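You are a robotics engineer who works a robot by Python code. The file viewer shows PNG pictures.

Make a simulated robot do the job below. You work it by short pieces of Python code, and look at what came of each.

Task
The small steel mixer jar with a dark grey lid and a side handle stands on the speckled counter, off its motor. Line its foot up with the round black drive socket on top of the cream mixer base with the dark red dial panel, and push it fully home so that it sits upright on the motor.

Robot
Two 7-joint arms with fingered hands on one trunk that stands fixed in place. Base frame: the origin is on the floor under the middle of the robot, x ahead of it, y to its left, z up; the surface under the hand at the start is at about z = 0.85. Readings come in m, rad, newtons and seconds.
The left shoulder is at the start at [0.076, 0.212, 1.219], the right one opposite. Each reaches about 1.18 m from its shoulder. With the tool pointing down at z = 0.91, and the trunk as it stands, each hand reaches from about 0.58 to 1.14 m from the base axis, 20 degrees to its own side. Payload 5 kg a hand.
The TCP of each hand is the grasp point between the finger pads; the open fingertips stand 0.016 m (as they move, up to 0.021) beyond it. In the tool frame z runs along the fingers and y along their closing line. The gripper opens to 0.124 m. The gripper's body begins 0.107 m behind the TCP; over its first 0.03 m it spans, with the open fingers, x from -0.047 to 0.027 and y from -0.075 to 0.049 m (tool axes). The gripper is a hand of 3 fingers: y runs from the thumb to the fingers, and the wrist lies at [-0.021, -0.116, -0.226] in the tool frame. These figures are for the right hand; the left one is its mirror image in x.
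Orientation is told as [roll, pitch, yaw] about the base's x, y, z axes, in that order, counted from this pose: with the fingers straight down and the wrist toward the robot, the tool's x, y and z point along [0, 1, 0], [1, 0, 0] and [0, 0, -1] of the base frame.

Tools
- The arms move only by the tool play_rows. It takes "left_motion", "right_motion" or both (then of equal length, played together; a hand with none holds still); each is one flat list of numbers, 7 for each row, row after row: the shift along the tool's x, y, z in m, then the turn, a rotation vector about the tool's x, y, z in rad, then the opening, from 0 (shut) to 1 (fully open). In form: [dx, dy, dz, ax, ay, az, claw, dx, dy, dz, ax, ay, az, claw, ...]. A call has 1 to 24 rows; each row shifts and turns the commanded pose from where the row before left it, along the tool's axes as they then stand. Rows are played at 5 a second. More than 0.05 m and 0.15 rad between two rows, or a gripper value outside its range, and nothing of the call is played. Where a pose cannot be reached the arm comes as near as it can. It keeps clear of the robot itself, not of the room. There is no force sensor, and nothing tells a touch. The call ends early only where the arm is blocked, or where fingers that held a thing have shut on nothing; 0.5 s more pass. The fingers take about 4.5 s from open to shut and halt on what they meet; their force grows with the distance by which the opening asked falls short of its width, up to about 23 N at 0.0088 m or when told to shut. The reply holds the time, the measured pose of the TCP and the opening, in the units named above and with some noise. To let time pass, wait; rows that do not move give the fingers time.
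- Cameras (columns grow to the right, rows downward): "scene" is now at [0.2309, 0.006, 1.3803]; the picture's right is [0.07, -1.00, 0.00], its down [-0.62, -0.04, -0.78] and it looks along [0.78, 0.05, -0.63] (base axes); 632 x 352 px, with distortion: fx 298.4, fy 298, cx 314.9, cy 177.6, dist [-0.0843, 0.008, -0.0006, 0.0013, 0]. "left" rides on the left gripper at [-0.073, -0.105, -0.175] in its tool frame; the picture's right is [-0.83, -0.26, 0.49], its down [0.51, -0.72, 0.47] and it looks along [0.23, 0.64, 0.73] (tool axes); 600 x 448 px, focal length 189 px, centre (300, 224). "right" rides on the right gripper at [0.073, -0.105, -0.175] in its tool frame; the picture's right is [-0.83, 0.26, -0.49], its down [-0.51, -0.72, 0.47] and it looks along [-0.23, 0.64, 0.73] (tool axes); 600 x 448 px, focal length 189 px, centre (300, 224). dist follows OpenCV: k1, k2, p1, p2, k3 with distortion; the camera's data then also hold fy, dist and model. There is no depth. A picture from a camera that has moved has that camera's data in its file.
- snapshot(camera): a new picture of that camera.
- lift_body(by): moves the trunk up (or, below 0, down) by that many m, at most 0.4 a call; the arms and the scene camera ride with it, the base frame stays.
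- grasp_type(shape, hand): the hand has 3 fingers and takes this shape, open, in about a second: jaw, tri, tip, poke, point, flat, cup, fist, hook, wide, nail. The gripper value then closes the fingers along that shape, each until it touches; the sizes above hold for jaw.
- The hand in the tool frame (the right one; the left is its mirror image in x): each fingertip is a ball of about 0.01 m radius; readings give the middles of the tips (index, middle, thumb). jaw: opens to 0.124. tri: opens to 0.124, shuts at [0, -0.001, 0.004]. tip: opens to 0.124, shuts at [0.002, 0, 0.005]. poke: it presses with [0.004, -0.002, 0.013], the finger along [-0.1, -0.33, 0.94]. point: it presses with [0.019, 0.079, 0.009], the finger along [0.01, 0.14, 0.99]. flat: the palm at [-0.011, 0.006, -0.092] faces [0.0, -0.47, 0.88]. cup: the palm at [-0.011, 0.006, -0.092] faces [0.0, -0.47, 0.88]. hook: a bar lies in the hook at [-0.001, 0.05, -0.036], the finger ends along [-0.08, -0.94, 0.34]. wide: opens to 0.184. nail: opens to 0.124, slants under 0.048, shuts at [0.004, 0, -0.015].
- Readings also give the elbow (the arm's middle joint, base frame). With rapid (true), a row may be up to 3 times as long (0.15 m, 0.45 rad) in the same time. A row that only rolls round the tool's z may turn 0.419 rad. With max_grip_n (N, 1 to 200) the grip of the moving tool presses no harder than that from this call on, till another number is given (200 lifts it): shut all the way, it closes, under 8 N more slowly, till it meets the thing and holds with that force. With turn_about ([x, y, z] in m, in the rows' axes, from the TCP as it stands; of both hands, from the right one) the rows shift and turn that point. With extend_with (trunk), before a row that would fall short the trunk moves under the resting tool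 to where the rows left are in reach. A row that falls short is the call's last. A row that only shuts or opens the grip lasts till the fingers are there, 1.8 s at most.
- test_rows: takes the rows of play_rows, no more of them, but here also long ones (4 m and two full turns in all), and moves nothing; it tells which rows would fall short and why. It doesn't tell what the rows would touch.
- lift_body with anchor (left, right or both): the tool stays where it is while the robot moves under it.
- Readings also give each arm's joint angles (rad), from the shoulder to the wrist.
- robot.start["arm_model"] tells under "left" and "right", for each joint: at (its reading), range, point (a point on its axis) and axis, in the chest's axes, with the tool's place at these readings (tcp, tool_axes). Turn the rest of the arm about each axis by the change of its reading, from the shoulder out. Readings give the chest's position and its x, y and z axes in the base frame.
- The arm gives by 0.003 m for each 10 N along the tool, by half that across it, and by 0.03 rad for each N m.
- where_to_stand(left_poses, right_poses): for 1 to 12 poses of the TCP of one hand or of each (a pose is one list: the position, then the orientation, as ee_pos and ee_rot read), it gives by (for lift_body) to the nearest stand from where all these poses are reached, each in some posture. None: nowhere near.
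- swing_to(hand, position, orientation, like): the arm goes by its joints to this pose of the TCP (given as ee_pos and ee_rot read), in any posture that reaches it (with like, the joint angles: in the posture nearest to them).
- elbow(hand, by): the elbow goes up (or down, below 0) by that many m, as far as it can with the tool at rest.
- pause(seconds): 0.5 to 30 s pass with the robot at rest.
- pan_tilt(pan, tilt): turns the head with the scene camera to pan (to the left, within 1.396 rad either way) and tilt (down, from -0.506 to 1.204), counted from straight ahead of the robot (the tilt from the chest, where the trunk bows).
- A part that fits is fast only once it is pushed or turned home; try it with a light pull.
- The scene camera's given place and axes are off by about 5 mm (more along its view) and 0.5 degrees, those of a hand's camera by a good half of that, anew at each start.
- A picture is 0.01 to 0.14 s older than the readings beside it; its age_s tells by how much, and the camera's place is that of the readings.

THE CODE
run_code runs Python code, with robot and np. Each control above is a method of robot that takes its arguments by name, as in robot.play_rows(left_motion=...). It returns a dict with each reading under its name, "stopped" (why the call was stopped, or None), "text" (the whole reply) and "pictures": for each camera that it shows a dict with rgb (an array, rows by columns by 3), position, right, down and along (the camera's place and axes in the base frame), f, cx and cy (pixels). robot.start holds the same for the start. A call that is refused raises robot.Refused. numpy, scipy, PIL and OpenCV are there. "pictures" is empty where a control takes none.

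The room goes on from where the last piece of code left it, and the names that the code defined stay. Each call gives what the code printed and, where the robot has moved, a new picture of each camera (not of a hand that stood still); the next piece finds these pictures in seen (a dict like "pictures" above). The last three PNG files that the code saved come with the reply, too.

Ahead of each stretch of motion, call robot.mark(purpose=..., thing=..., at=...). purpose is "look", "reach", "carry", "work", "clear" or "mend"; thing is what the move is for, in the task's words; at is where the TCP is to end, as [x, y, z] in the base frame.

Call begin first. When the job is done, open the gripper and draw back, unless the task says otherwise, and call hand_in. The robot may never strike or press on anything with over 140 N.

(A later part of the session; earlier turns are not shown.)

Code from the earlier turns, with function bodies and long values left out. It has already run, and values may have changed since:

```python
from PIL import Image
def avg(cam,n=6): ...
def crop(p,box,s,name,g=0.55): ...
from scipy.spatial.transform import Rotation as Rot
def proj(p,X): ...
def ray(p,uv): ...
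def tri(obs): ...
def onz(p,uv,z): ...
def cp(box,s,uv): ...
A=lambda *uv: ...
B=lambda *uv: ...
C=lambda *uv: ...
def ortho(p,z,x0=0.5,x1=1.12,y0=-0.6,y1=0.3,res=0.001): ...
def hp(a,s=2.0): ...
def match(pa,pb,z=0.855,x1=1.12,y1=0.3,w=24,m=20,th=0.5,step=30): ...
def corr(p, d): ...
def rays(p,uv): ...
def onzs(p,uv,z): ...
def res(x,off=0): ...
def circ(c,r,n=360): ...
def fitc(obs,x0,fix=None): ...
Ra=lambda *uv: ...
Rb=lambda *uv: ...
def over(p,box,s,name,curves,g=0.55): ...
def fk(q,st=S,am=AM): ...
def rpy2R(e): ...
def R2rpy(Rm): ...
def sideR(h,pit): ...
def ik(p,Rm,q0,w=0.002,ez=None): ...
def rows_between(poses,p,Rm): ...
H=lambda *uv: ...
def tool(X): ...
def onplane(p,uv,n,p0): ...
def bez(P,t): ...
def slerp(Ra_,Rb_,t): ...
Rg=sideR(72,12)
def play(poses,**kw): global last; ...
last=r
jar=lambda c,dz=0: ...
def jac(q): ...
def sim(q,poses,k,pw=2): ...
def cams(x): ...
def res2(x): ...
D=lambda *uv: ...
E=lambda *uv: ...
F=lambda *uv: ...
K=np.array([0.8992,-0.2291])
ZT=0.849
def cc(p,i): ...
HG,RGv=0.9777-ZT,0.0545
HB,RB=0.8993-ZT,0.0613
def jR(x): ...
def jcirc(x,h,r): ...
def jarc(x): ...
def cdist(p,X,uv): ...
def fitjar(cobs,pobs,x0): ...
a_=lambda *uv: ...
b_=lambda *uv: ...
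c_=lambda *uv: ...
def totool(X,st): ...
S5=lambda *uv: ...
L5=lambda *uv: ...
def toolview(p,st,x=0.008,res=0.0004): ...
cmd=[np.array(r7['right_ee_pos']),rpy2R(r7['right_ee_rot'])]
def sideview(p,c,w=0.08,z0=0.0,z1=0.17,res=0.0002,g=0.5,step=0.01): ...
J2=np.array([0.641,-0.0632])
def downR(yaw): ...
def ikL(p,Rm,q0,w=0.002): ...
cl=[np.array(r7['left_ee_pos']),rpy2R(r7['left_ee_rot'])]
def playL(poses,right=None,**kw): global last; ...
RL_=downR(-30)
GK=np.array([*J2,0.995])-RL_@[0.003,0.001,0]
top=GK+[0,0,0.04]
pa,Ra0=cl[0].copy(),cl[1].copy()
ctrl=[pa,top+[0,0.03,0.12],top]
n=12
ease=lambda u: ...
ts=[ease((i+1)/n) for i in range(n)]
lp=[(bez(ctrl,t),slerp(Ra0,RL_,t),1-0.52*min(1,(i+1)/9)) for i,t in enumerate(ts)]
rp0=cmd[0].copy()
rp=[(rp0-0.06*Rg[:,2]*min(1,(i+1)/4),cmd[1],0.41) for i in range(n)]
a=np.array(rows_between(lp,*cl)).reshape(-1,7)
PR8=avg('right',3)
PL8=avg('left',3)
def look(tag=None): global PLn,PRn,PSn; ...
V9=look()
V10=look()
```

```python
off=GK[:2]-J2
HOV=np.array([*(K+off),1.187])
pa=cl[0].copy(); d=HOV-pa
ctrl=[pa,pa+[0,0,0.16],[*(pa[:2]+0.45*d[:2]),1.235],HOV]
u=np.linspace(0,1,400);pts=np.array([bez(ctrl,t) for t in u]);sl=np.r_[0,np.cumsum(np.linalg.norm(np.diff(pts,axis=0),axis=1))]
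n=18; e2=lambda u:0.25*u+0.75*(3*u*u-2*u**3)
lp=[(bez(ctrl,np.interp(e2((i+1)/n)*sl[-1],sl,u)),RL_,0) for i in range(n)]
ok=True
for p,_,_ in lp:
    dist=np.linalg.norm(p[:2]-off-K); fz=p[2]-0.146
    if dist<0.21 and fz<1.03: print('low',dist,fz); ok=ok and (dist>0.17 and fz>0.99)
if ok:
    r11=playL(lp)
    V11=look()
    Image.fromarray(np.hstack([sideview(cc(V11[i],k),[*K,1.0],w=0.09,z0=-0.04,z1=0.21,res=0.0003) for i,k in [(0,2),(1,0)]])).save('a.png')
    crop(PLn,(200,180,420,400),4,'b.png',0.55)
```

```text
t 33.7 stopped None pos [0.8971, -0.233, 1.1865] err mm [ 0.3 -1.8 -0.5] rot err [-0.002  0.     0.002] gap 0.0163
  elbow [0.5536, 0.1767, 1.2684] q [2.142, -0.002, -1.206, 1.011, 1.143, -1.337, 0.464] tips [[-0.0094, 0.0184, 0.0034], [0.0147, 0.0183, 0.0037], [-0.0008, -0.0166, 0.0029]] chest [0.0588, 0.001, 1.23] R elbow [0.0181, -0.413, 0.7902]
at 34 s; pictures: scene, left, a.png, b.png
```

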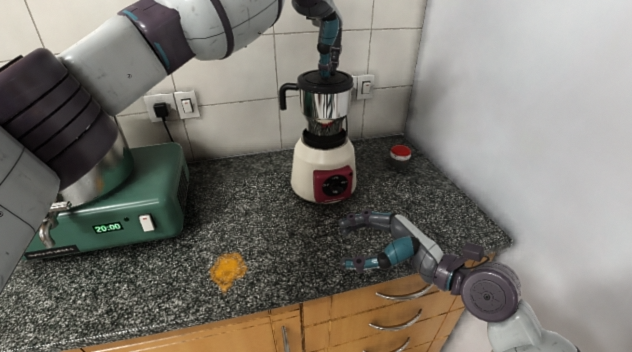

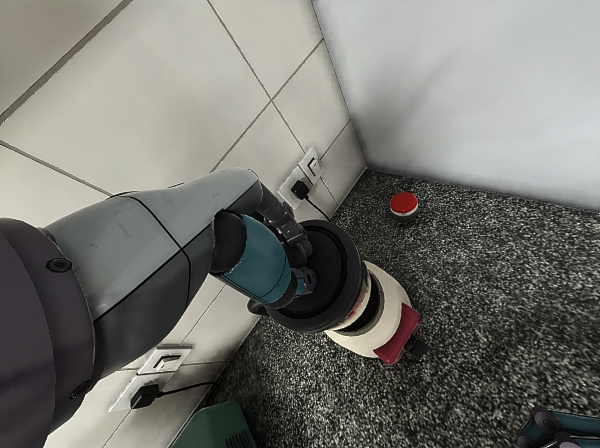

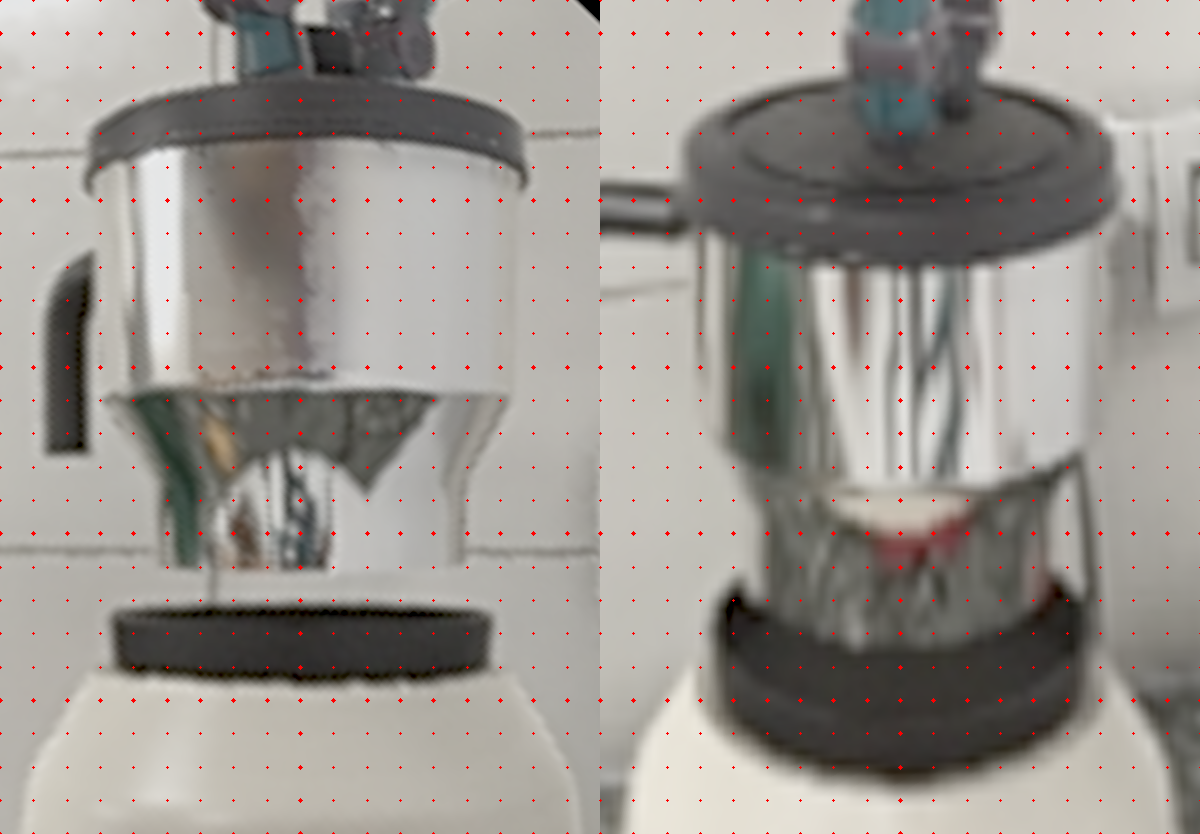

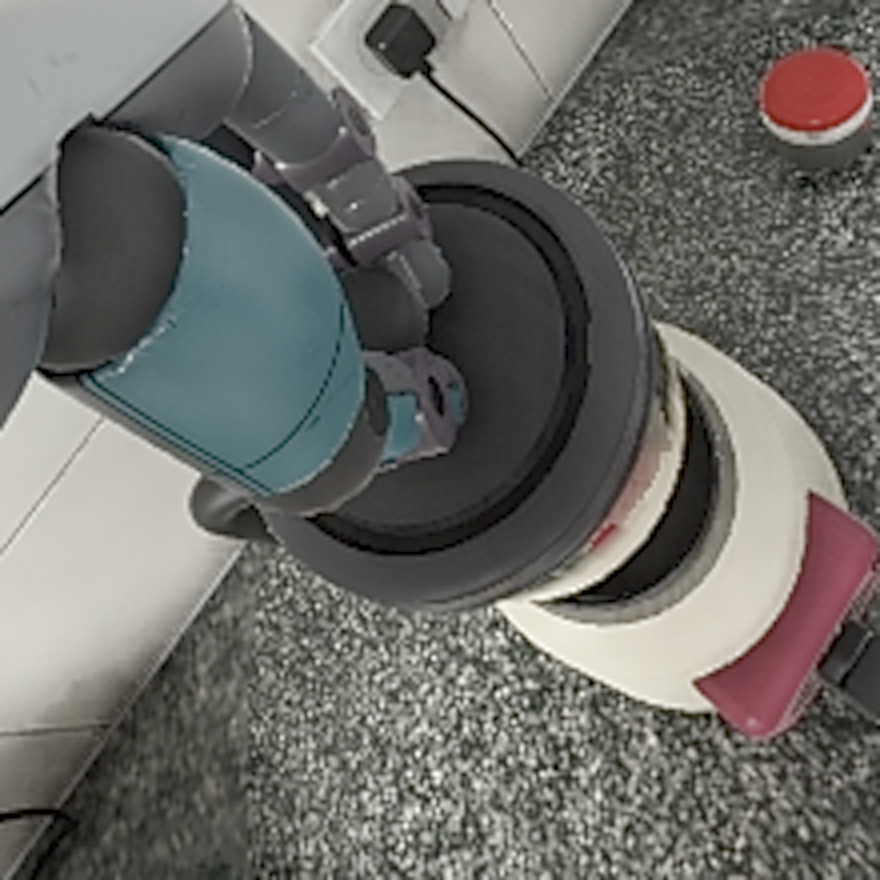

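```python
rr,ss,ll=cc(V11[0],2),cc(V11[1],0),cc(V11[2],1)
Image.fromarray(sideview(rr,[*K,1.0],w=0.08,z0=-0.01,z1=0.18,res=0.00017,g=0.7)).save('a.png')
Image.fromarray(sideview(ss,[*K,1.0],w=0.08,z0=-0.03,z1=0.19,res=0.0002,g=0.7)).save('b.png')
over(ll,(255,210,425,370),7,'c.png',[circ([*K,1.0253],.055),circ([*K,1.0083],.0546),circ([*K,1.04+HB],RB),circ([*K,1.04+HG],RGv)])
print(rr['position'],ss['position'],ll['position'])
```

```text
[ 0.45246639 -0.29873022  1.05103312] [ 0.23154015 -0.02690319  1.38201787] [ 0.772705   -0.24096355  1.35781904]
at 34 s; pictures: a.png, b.png, c.png
```

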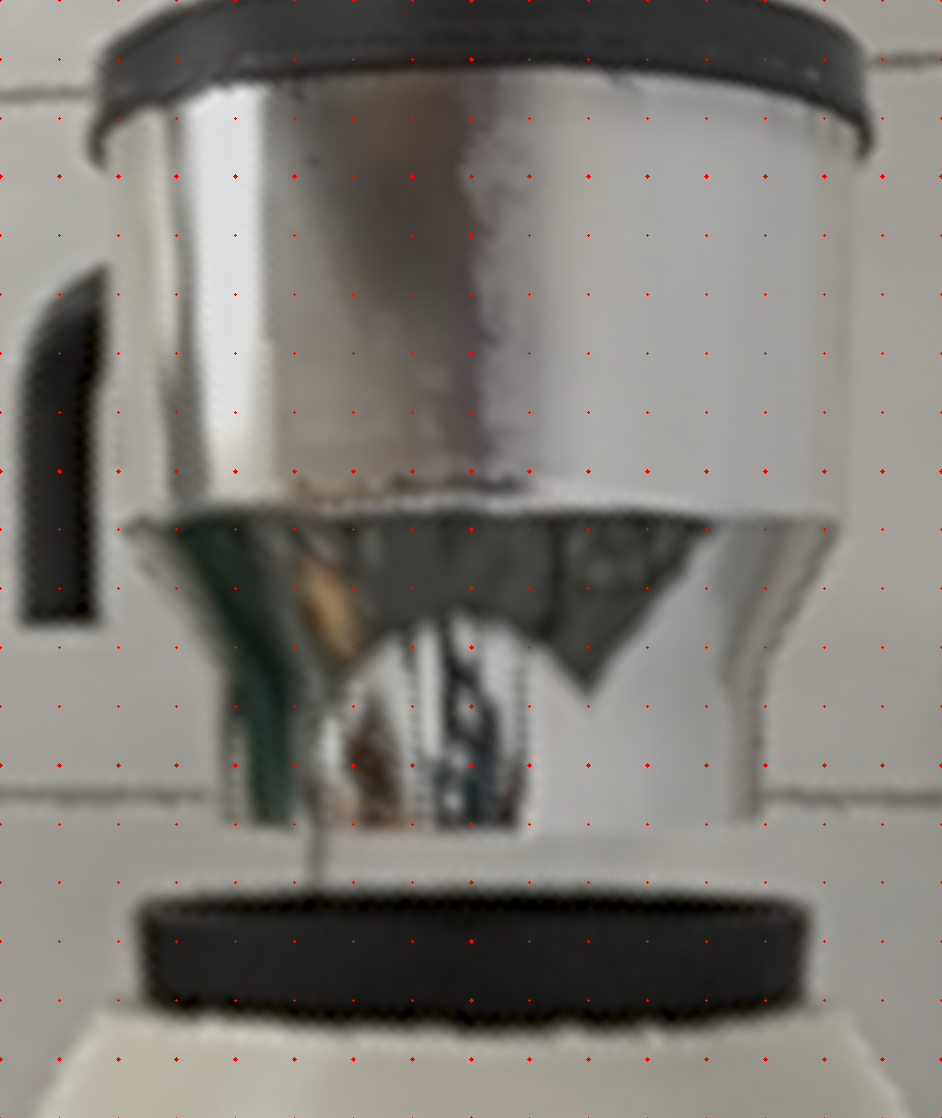

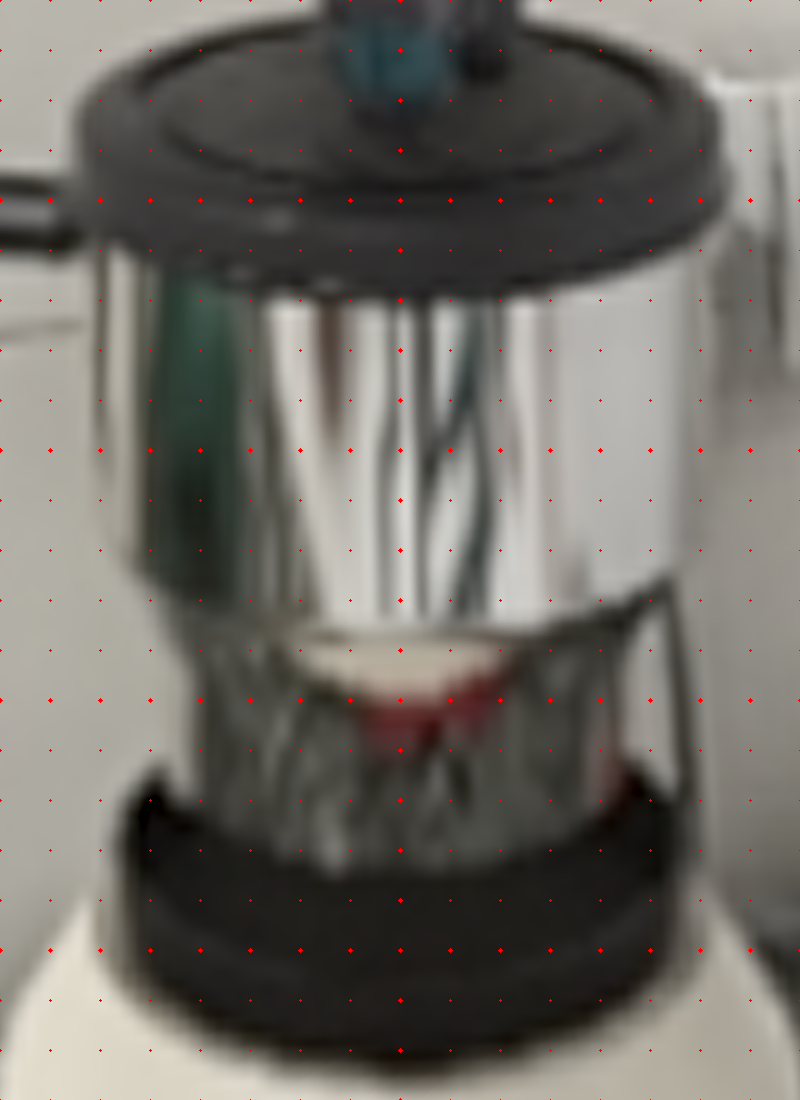

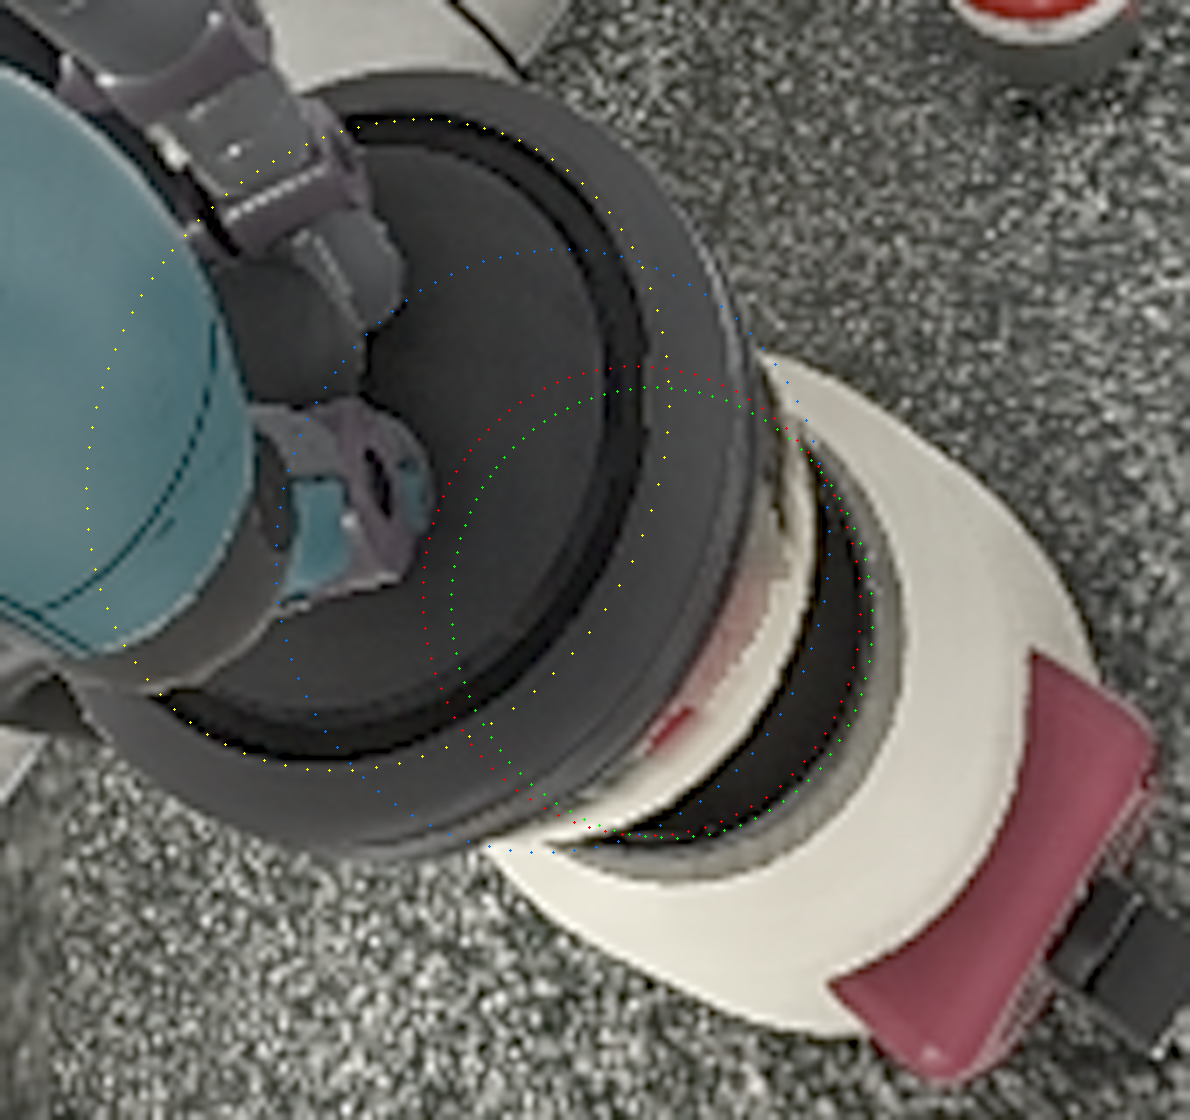

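```python
RK=Rot.from_rotvec([0,0.014,0]).as_matrix()@RL_
H2=HOV+[-0.0033,0.0012,-0.0115]
r12=playL([(HOV+[-0.002,0.0007,-0.005],slerp(RL_,RK,0.6),0),(H2,RK,0)])
V12=look()
def show(Vv,fz):
    rr,ss,ll=cc(Vv[0],2),cc(Vv[1],0),cc(Vv[2],1)
    Image.fromarray(sideview(rr,[*K,1.0],w=0.08,z0=-0.01,z1=0.18,res=0.00017,g=0.7)).save('a.png')
    Image.fromarray(sideview(ss,[*K,1.0],w=0.08,z0=-0.03,z1=0.19,res=0.0002,g=0.7)).save('b.png')
    over(ll,(255,210,425,370),7,'c.png',[circ([*K,1.0253],.055),circ([*K,1.0083],.0546),circ([*K,fz+HB],RB),circ([*K,fz+HG],RGv)])
show(V12,1.028)
```

```text
t 35.1 stopped None pos [0.8925, -0.2305, 1.1741] err mm [-1.  -0.5 -1.4] rot err [-0.002 -0.002  0.005] gap 0.0163
  elbow [0.5532, 0.1811, 1.2605] q [2.126, 0.005, -1.208, 1.03, 1.14, -1.34, 0.476] tips [[-0.0094, 0.0184, 0.0034], [0.0147, 0.0183, 0.0037], [-0.0008, -0.0166, 0.0029]] chest [0.0588, 0.0009, 1.23] R elbow [0.0181, -0.413, 0.7902]
at 35 s; pictures: scene, left, a.png, b.png, c.png
```

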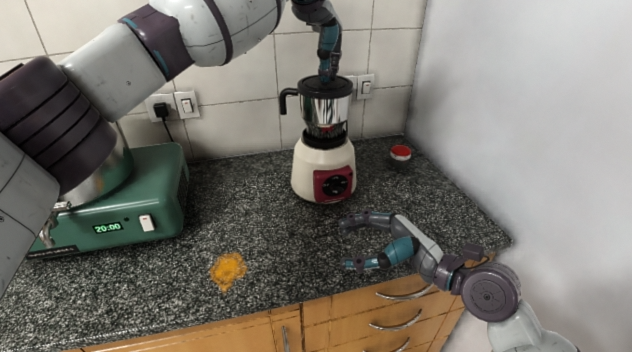

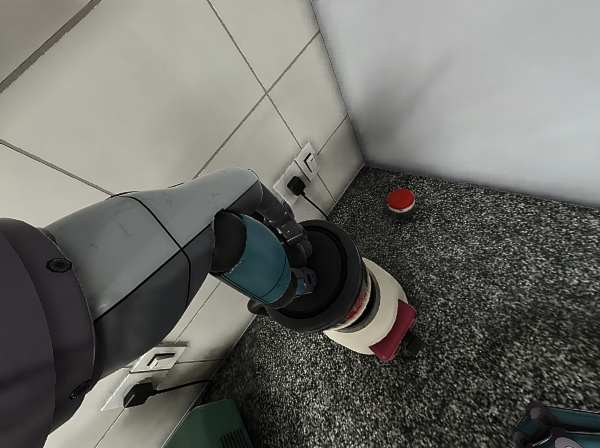

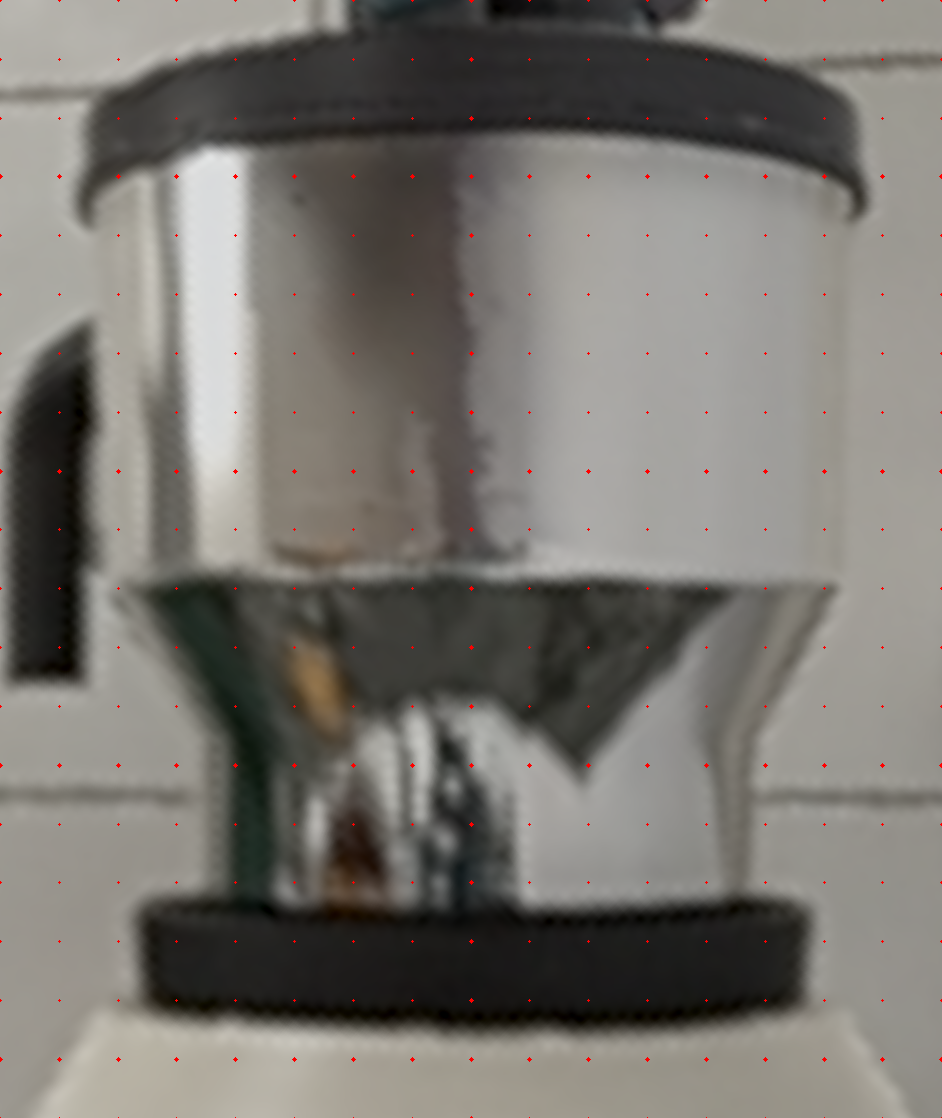

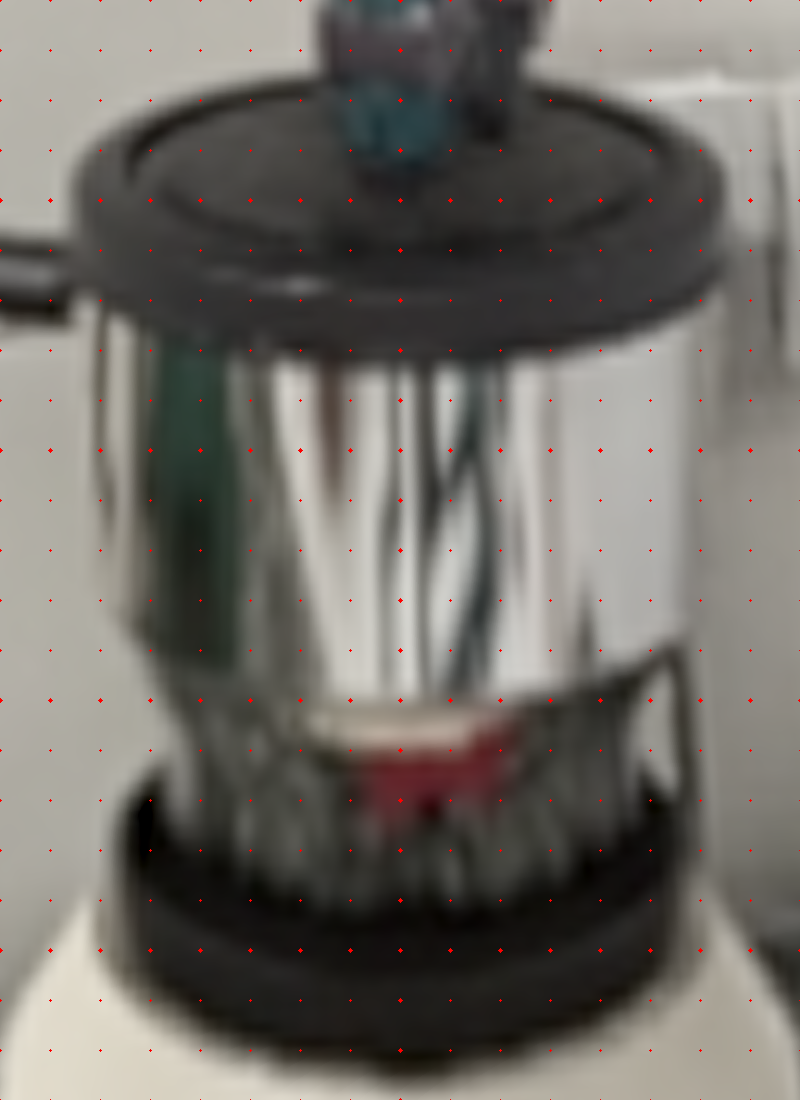

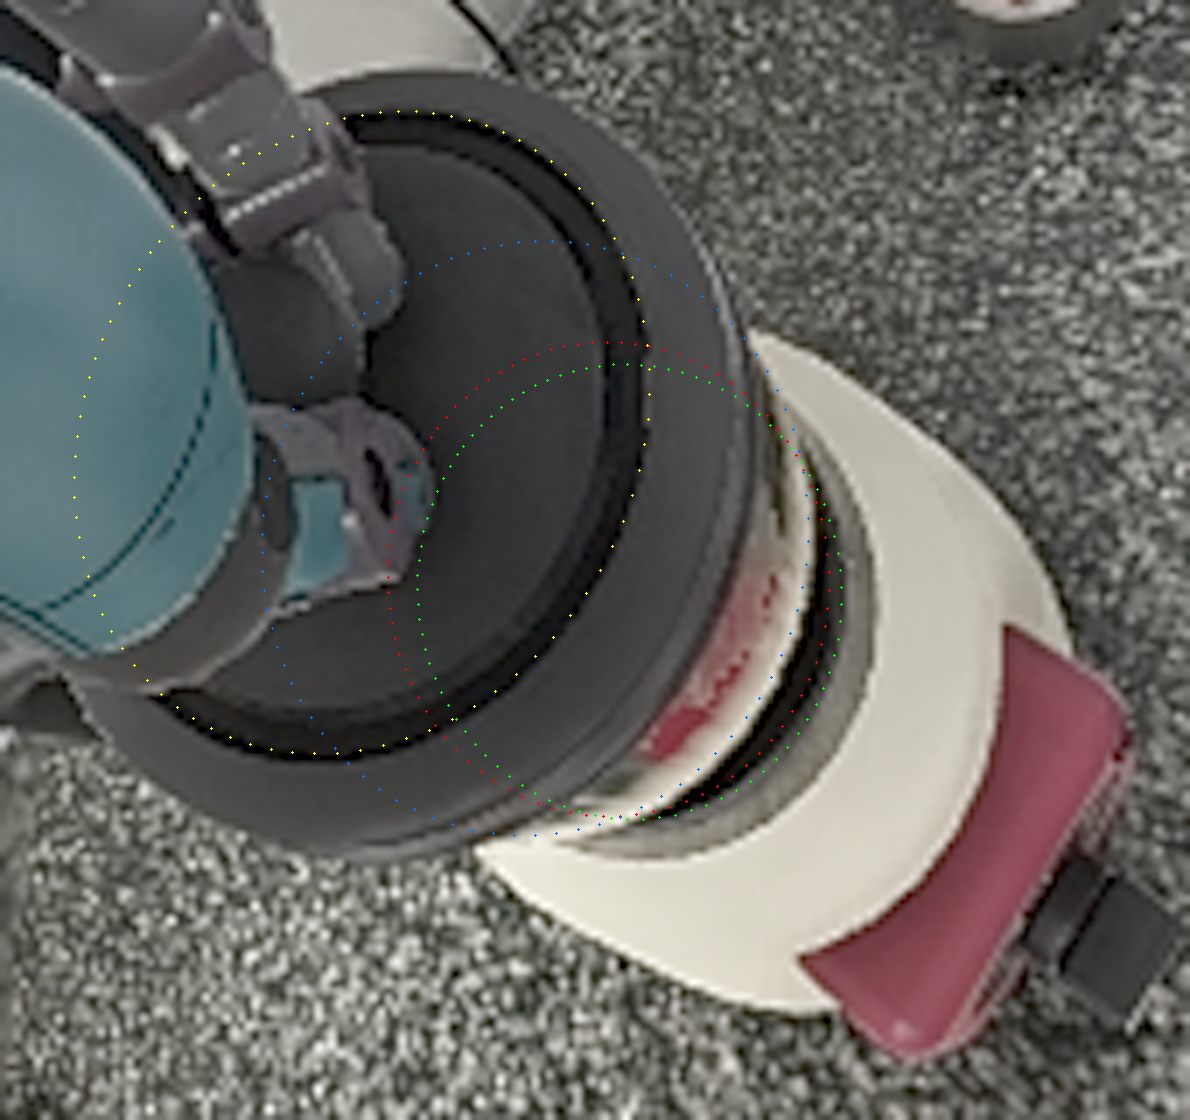

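```python
H3=H2+[0.0005,0,0]
robot.mark(purpose='work',thing='small steel mixer jar into the drive socket',at=(H3+[0,0,-0.02]).round(4).tolist())
r13=playL([(H3+[0,0,-dz],RK,0) for dz in [0.004,0.008,0.012,0.016,0.020]])
V13=look(); show(V13,1.009)
```

```text
t 36.4 stopped None pos [0.8926, -0.231, 1.1575] err mm [-1.4 -1.   2. ] rot err [-0.002 -0.005  0.004] gap 0.0165
  elbow [0.5525, 0.1849, 1.2476] q [2.101, 0.012, -1.211, 1.047, 1.122, -1.326, 0.483] tips [[-0.0094, 0.0184, 0.0034], [0.0147, 0.0183, 0.0037], [-0.001, -0.0155, 0.0032]] chest [0.0579, 0.0007, 1.2308] R elbow [0.0181, -0.413, 0.7902]
at 36 s; pictures: scene, left, a.png, b.png, c.png
```

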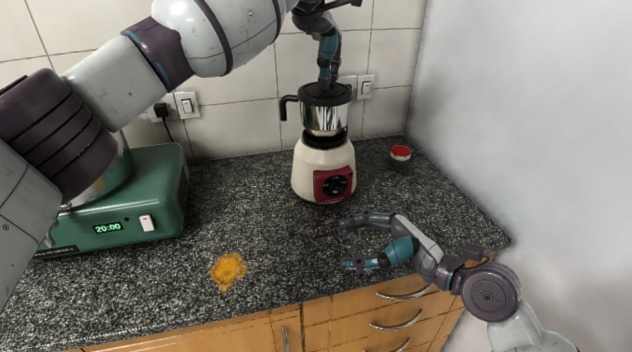

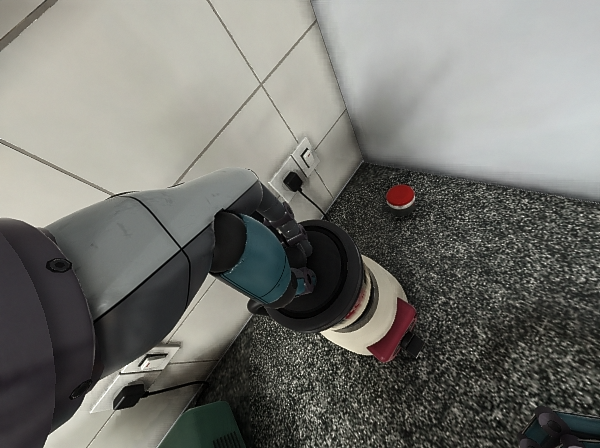

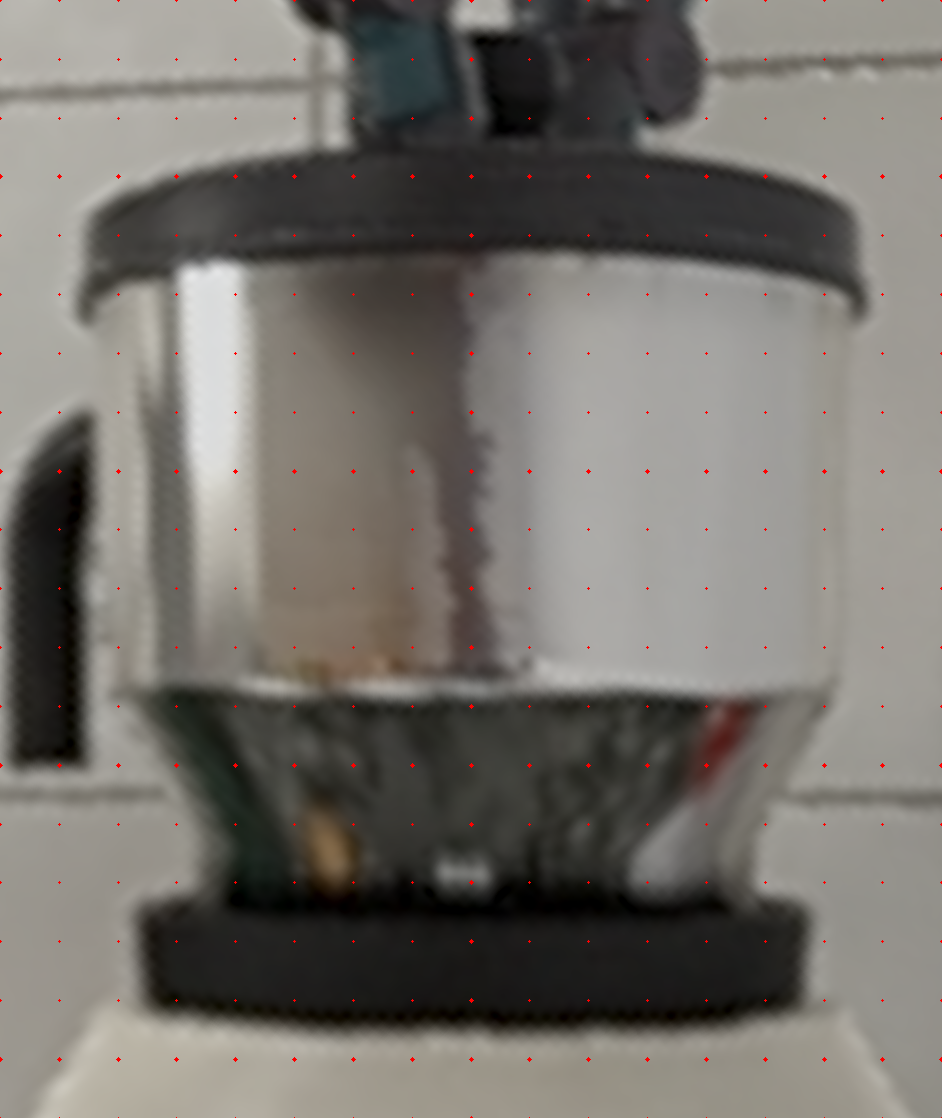

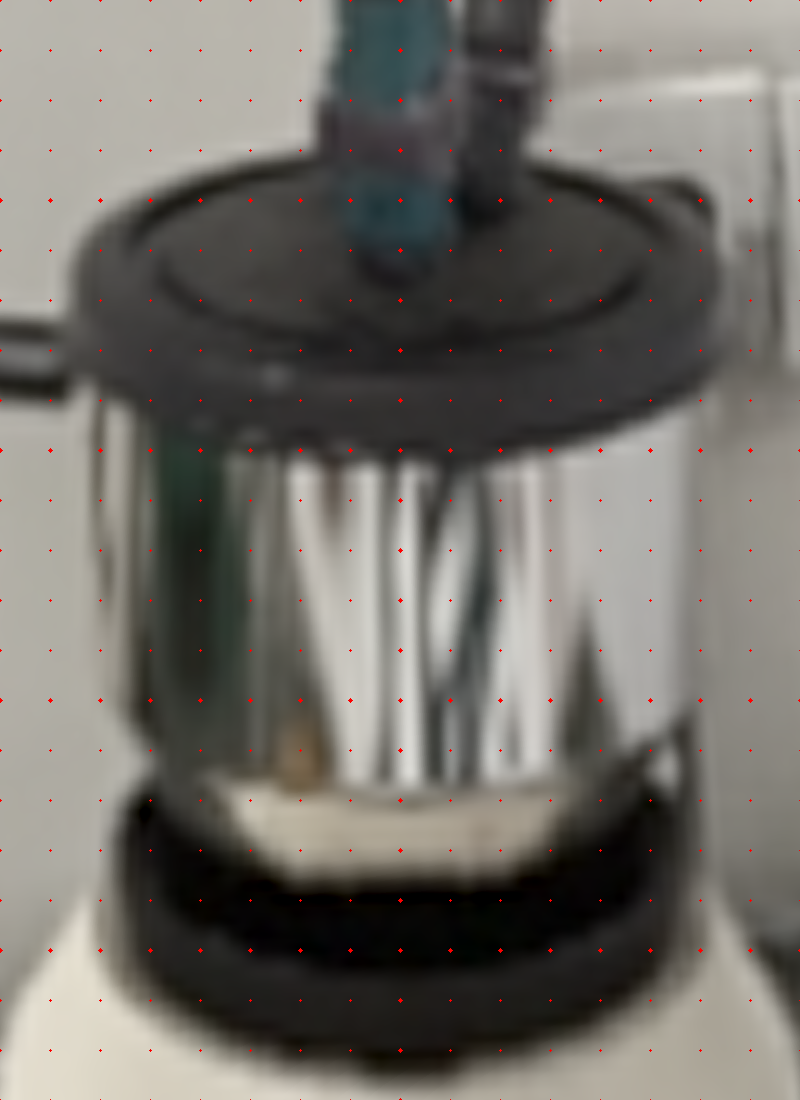

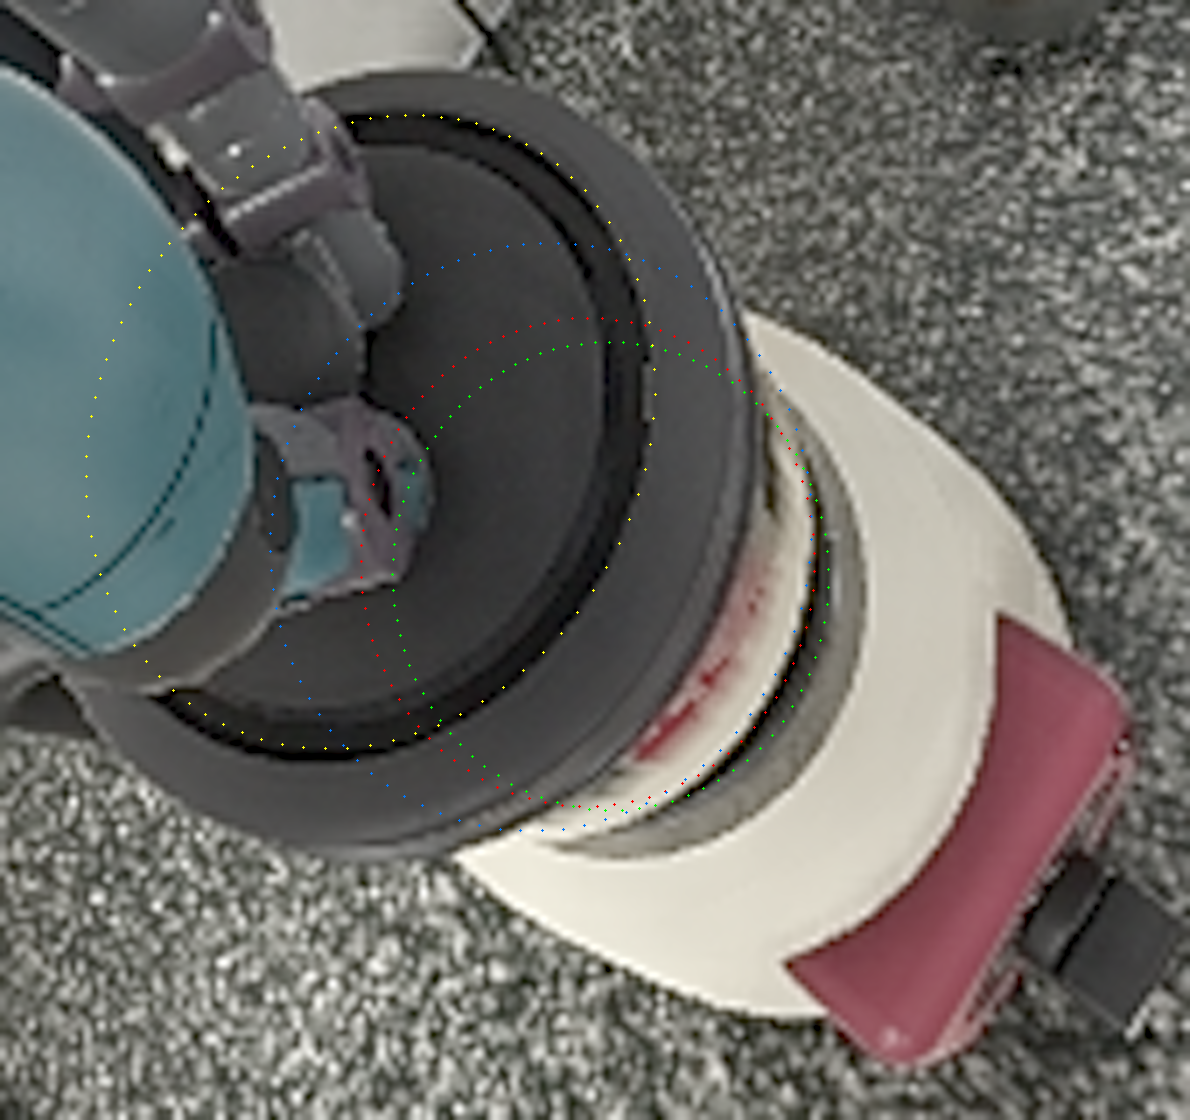

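```python
def lidz(Vv):
    a=sideview(cc(Vv[0],2),[*K,1.0],w=0.08,z0=-0.01,z1=0.18,res=0.00017,g=1.0,step=1.0).astype(float).mean(2)
    out=[]
    for c0,c1,r0,r1,sg in [(600,700,200,400,1),(185,240,200,400,1),(600,700,980,1060,1),(30,70,700,860,1)]:
        pr=a[r0:r1,c0:c1].mean(1);g=np.gradient(pr)*sg;i=g.argmax();w_=np.clip(g[max(0,i-12):i+13],0,None);idx=np.arange(len(g))[max(0,i-12):i+13]
        out.append(1.18-(r0+(w_*idx).sum()/w_.sum())*0.00017)
    return 'lid edge R,L over socket base (mm)',round((out[0]-out[2])*1000,1),round((out[1]-out[2])*1000,1),'base z',round(out[2],4)
print(lidz(V13))
r14=playL([(H3+[0,0,-dz],RK,0) for dz in [0.023,0.026,0.029]])
V14=look(); show(V14,1.009); print(lidz(V14))
```

```text
('lid edge R,L over socket base (mm)', np.float64(131.5), np.float64(130.5), 'base z', np.float64(1.0046))
t 37.5 stopped None pos [0.8922, -0.2311, 1.1572] err mm [-1.8 -1.1 10.7] rot err [-0.006 -0.005  0.002] gap 0.0168
  elbow [0.5532, 0.183, 1.2459] q [2.098, 0.01, -1.208, 1.042, 1.124, -1.325, 0.48] tips [[-0.009, 0.0179, 0.0039], [0.0147, 0.0183, 0.0037], [0.0008, -0.0147, 0.0029]] chest [0.058, 0.0017, 1.2302] R elbow [0.0181, -0.413, 0.7902]
('lid edge R,L over socket base (mm)', np.float64(131.4), np.float64(130.6), 'base z', np.float64(1.0035))
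at 37 s; pictures: scene, a.png, b.png, c.png
```

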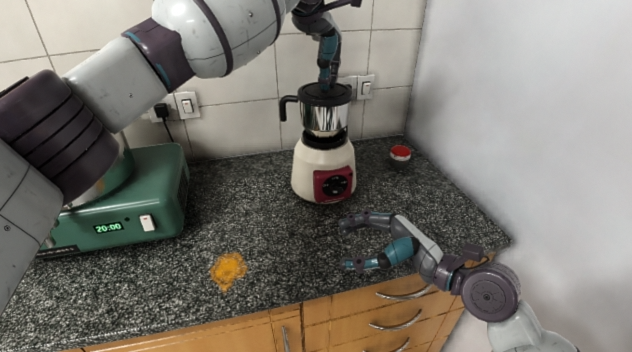

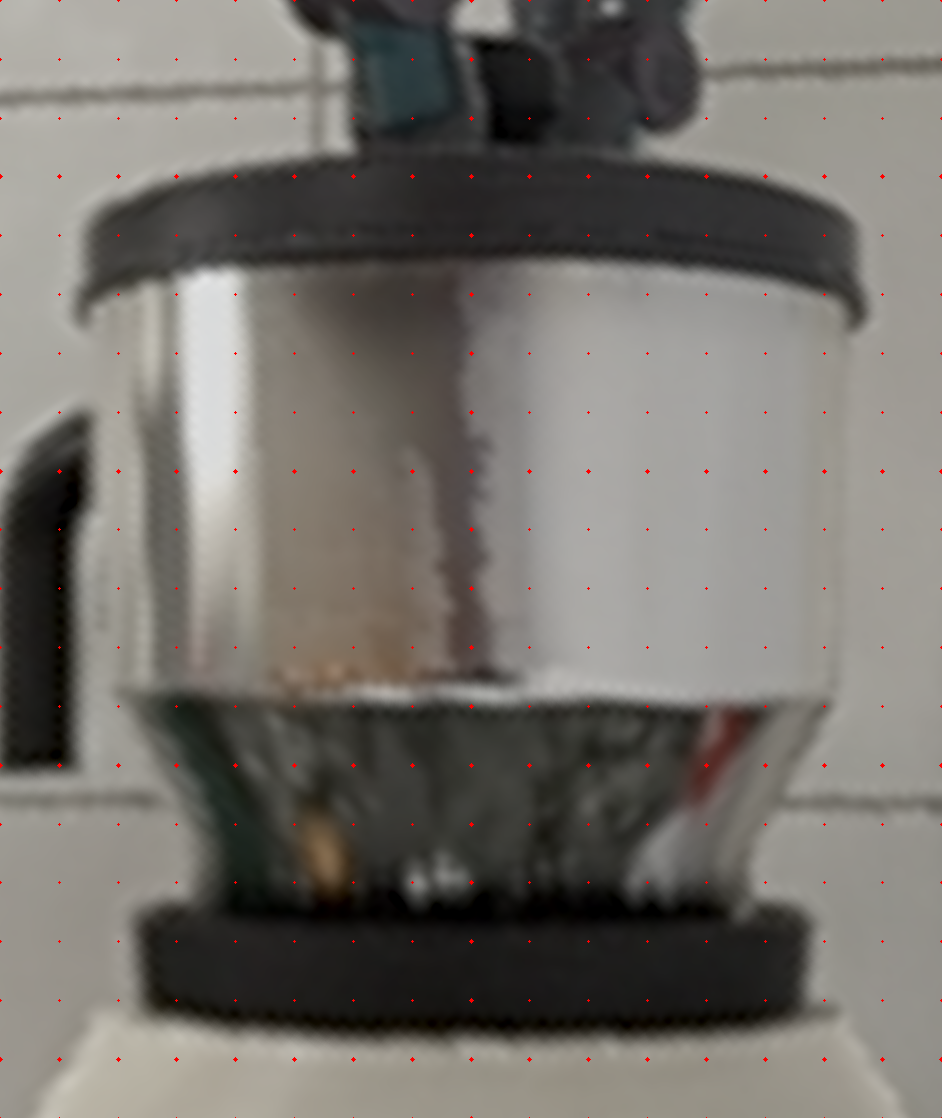

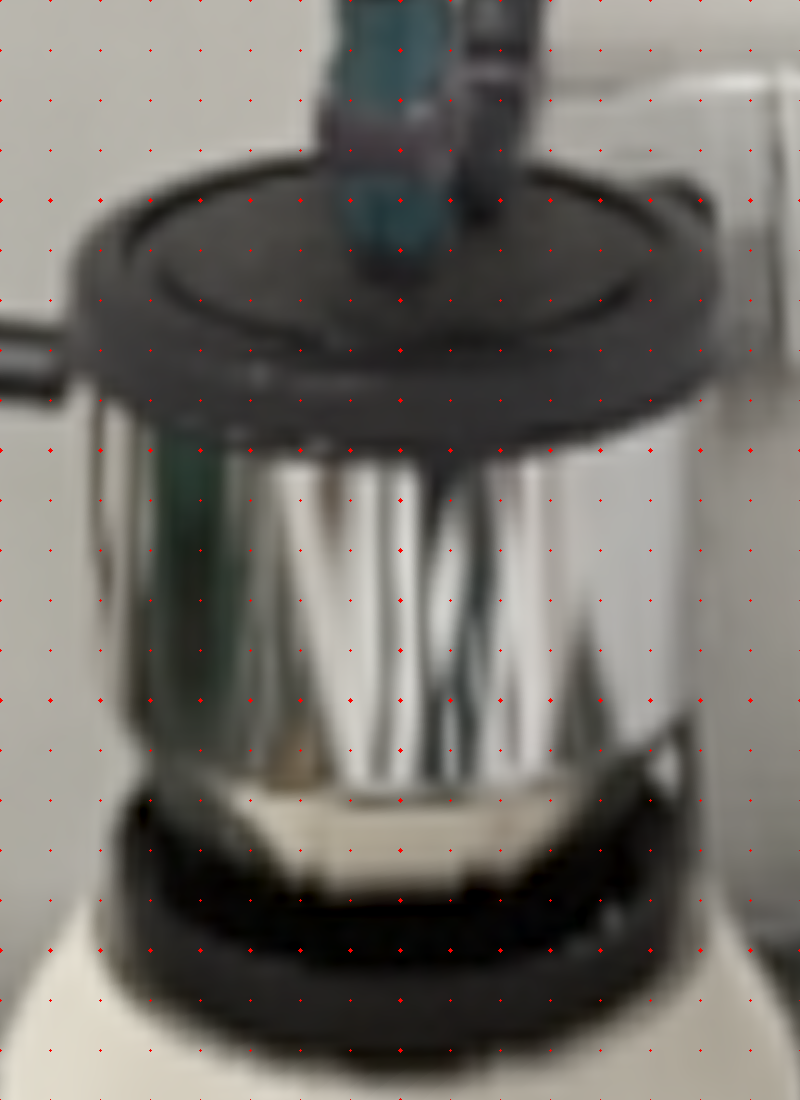

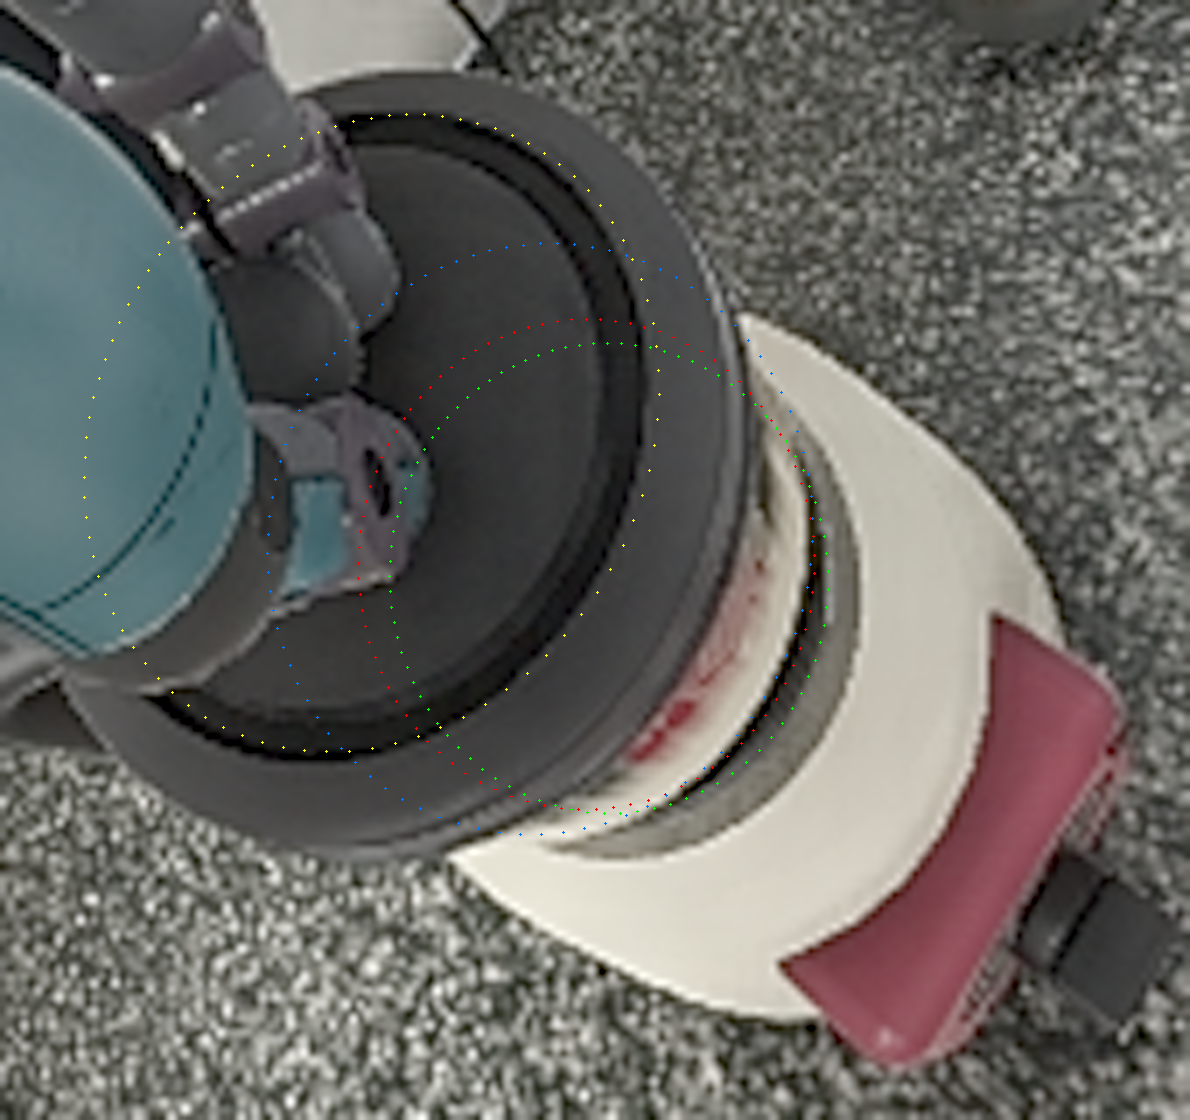

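```python
r15=playL([(H3+[0,0,-dz],RK,0) for dz in [0.023,0.018,0.015]])
V15=look(); print(lidz(V15))
Image.fromarray(np.hstack([sideview(cc(v[0],2),[*K,1.0],w=0.11,z0=-0.19,z1=0.19,res=0.0004,g=0.7,step=0.05) for v in (V14,V15)])).save('a.png')
```

```text
t 38.5 stopped None pos [0.8936, -0.2307, 1.1617] err mm [-0.4 -0.7  1.2] rot err [-0.003 -0.001  0.005] gap 0.0164
  elbow [0.5551, 0.1828, 1.2527] q [2.114, 0.01, -1.222, 1.038, 1.14, -1.323, 0.482] tips [[-0.009, 0.0179, 0.0039], [0.0158, 0.0178, 0.0051], [-0.0017, -0.0154, 0.0033]] chest [0.0584, -0.0006, 1.2287] R elbow [0.0198, -0.4127, 0.787]
('lid edge R,L over socket base (mm)', np.float64(133.2), np.float64(132.2), 'base z', np.float64(1.0036))
at 38 s; pictures: scene, a.png
```

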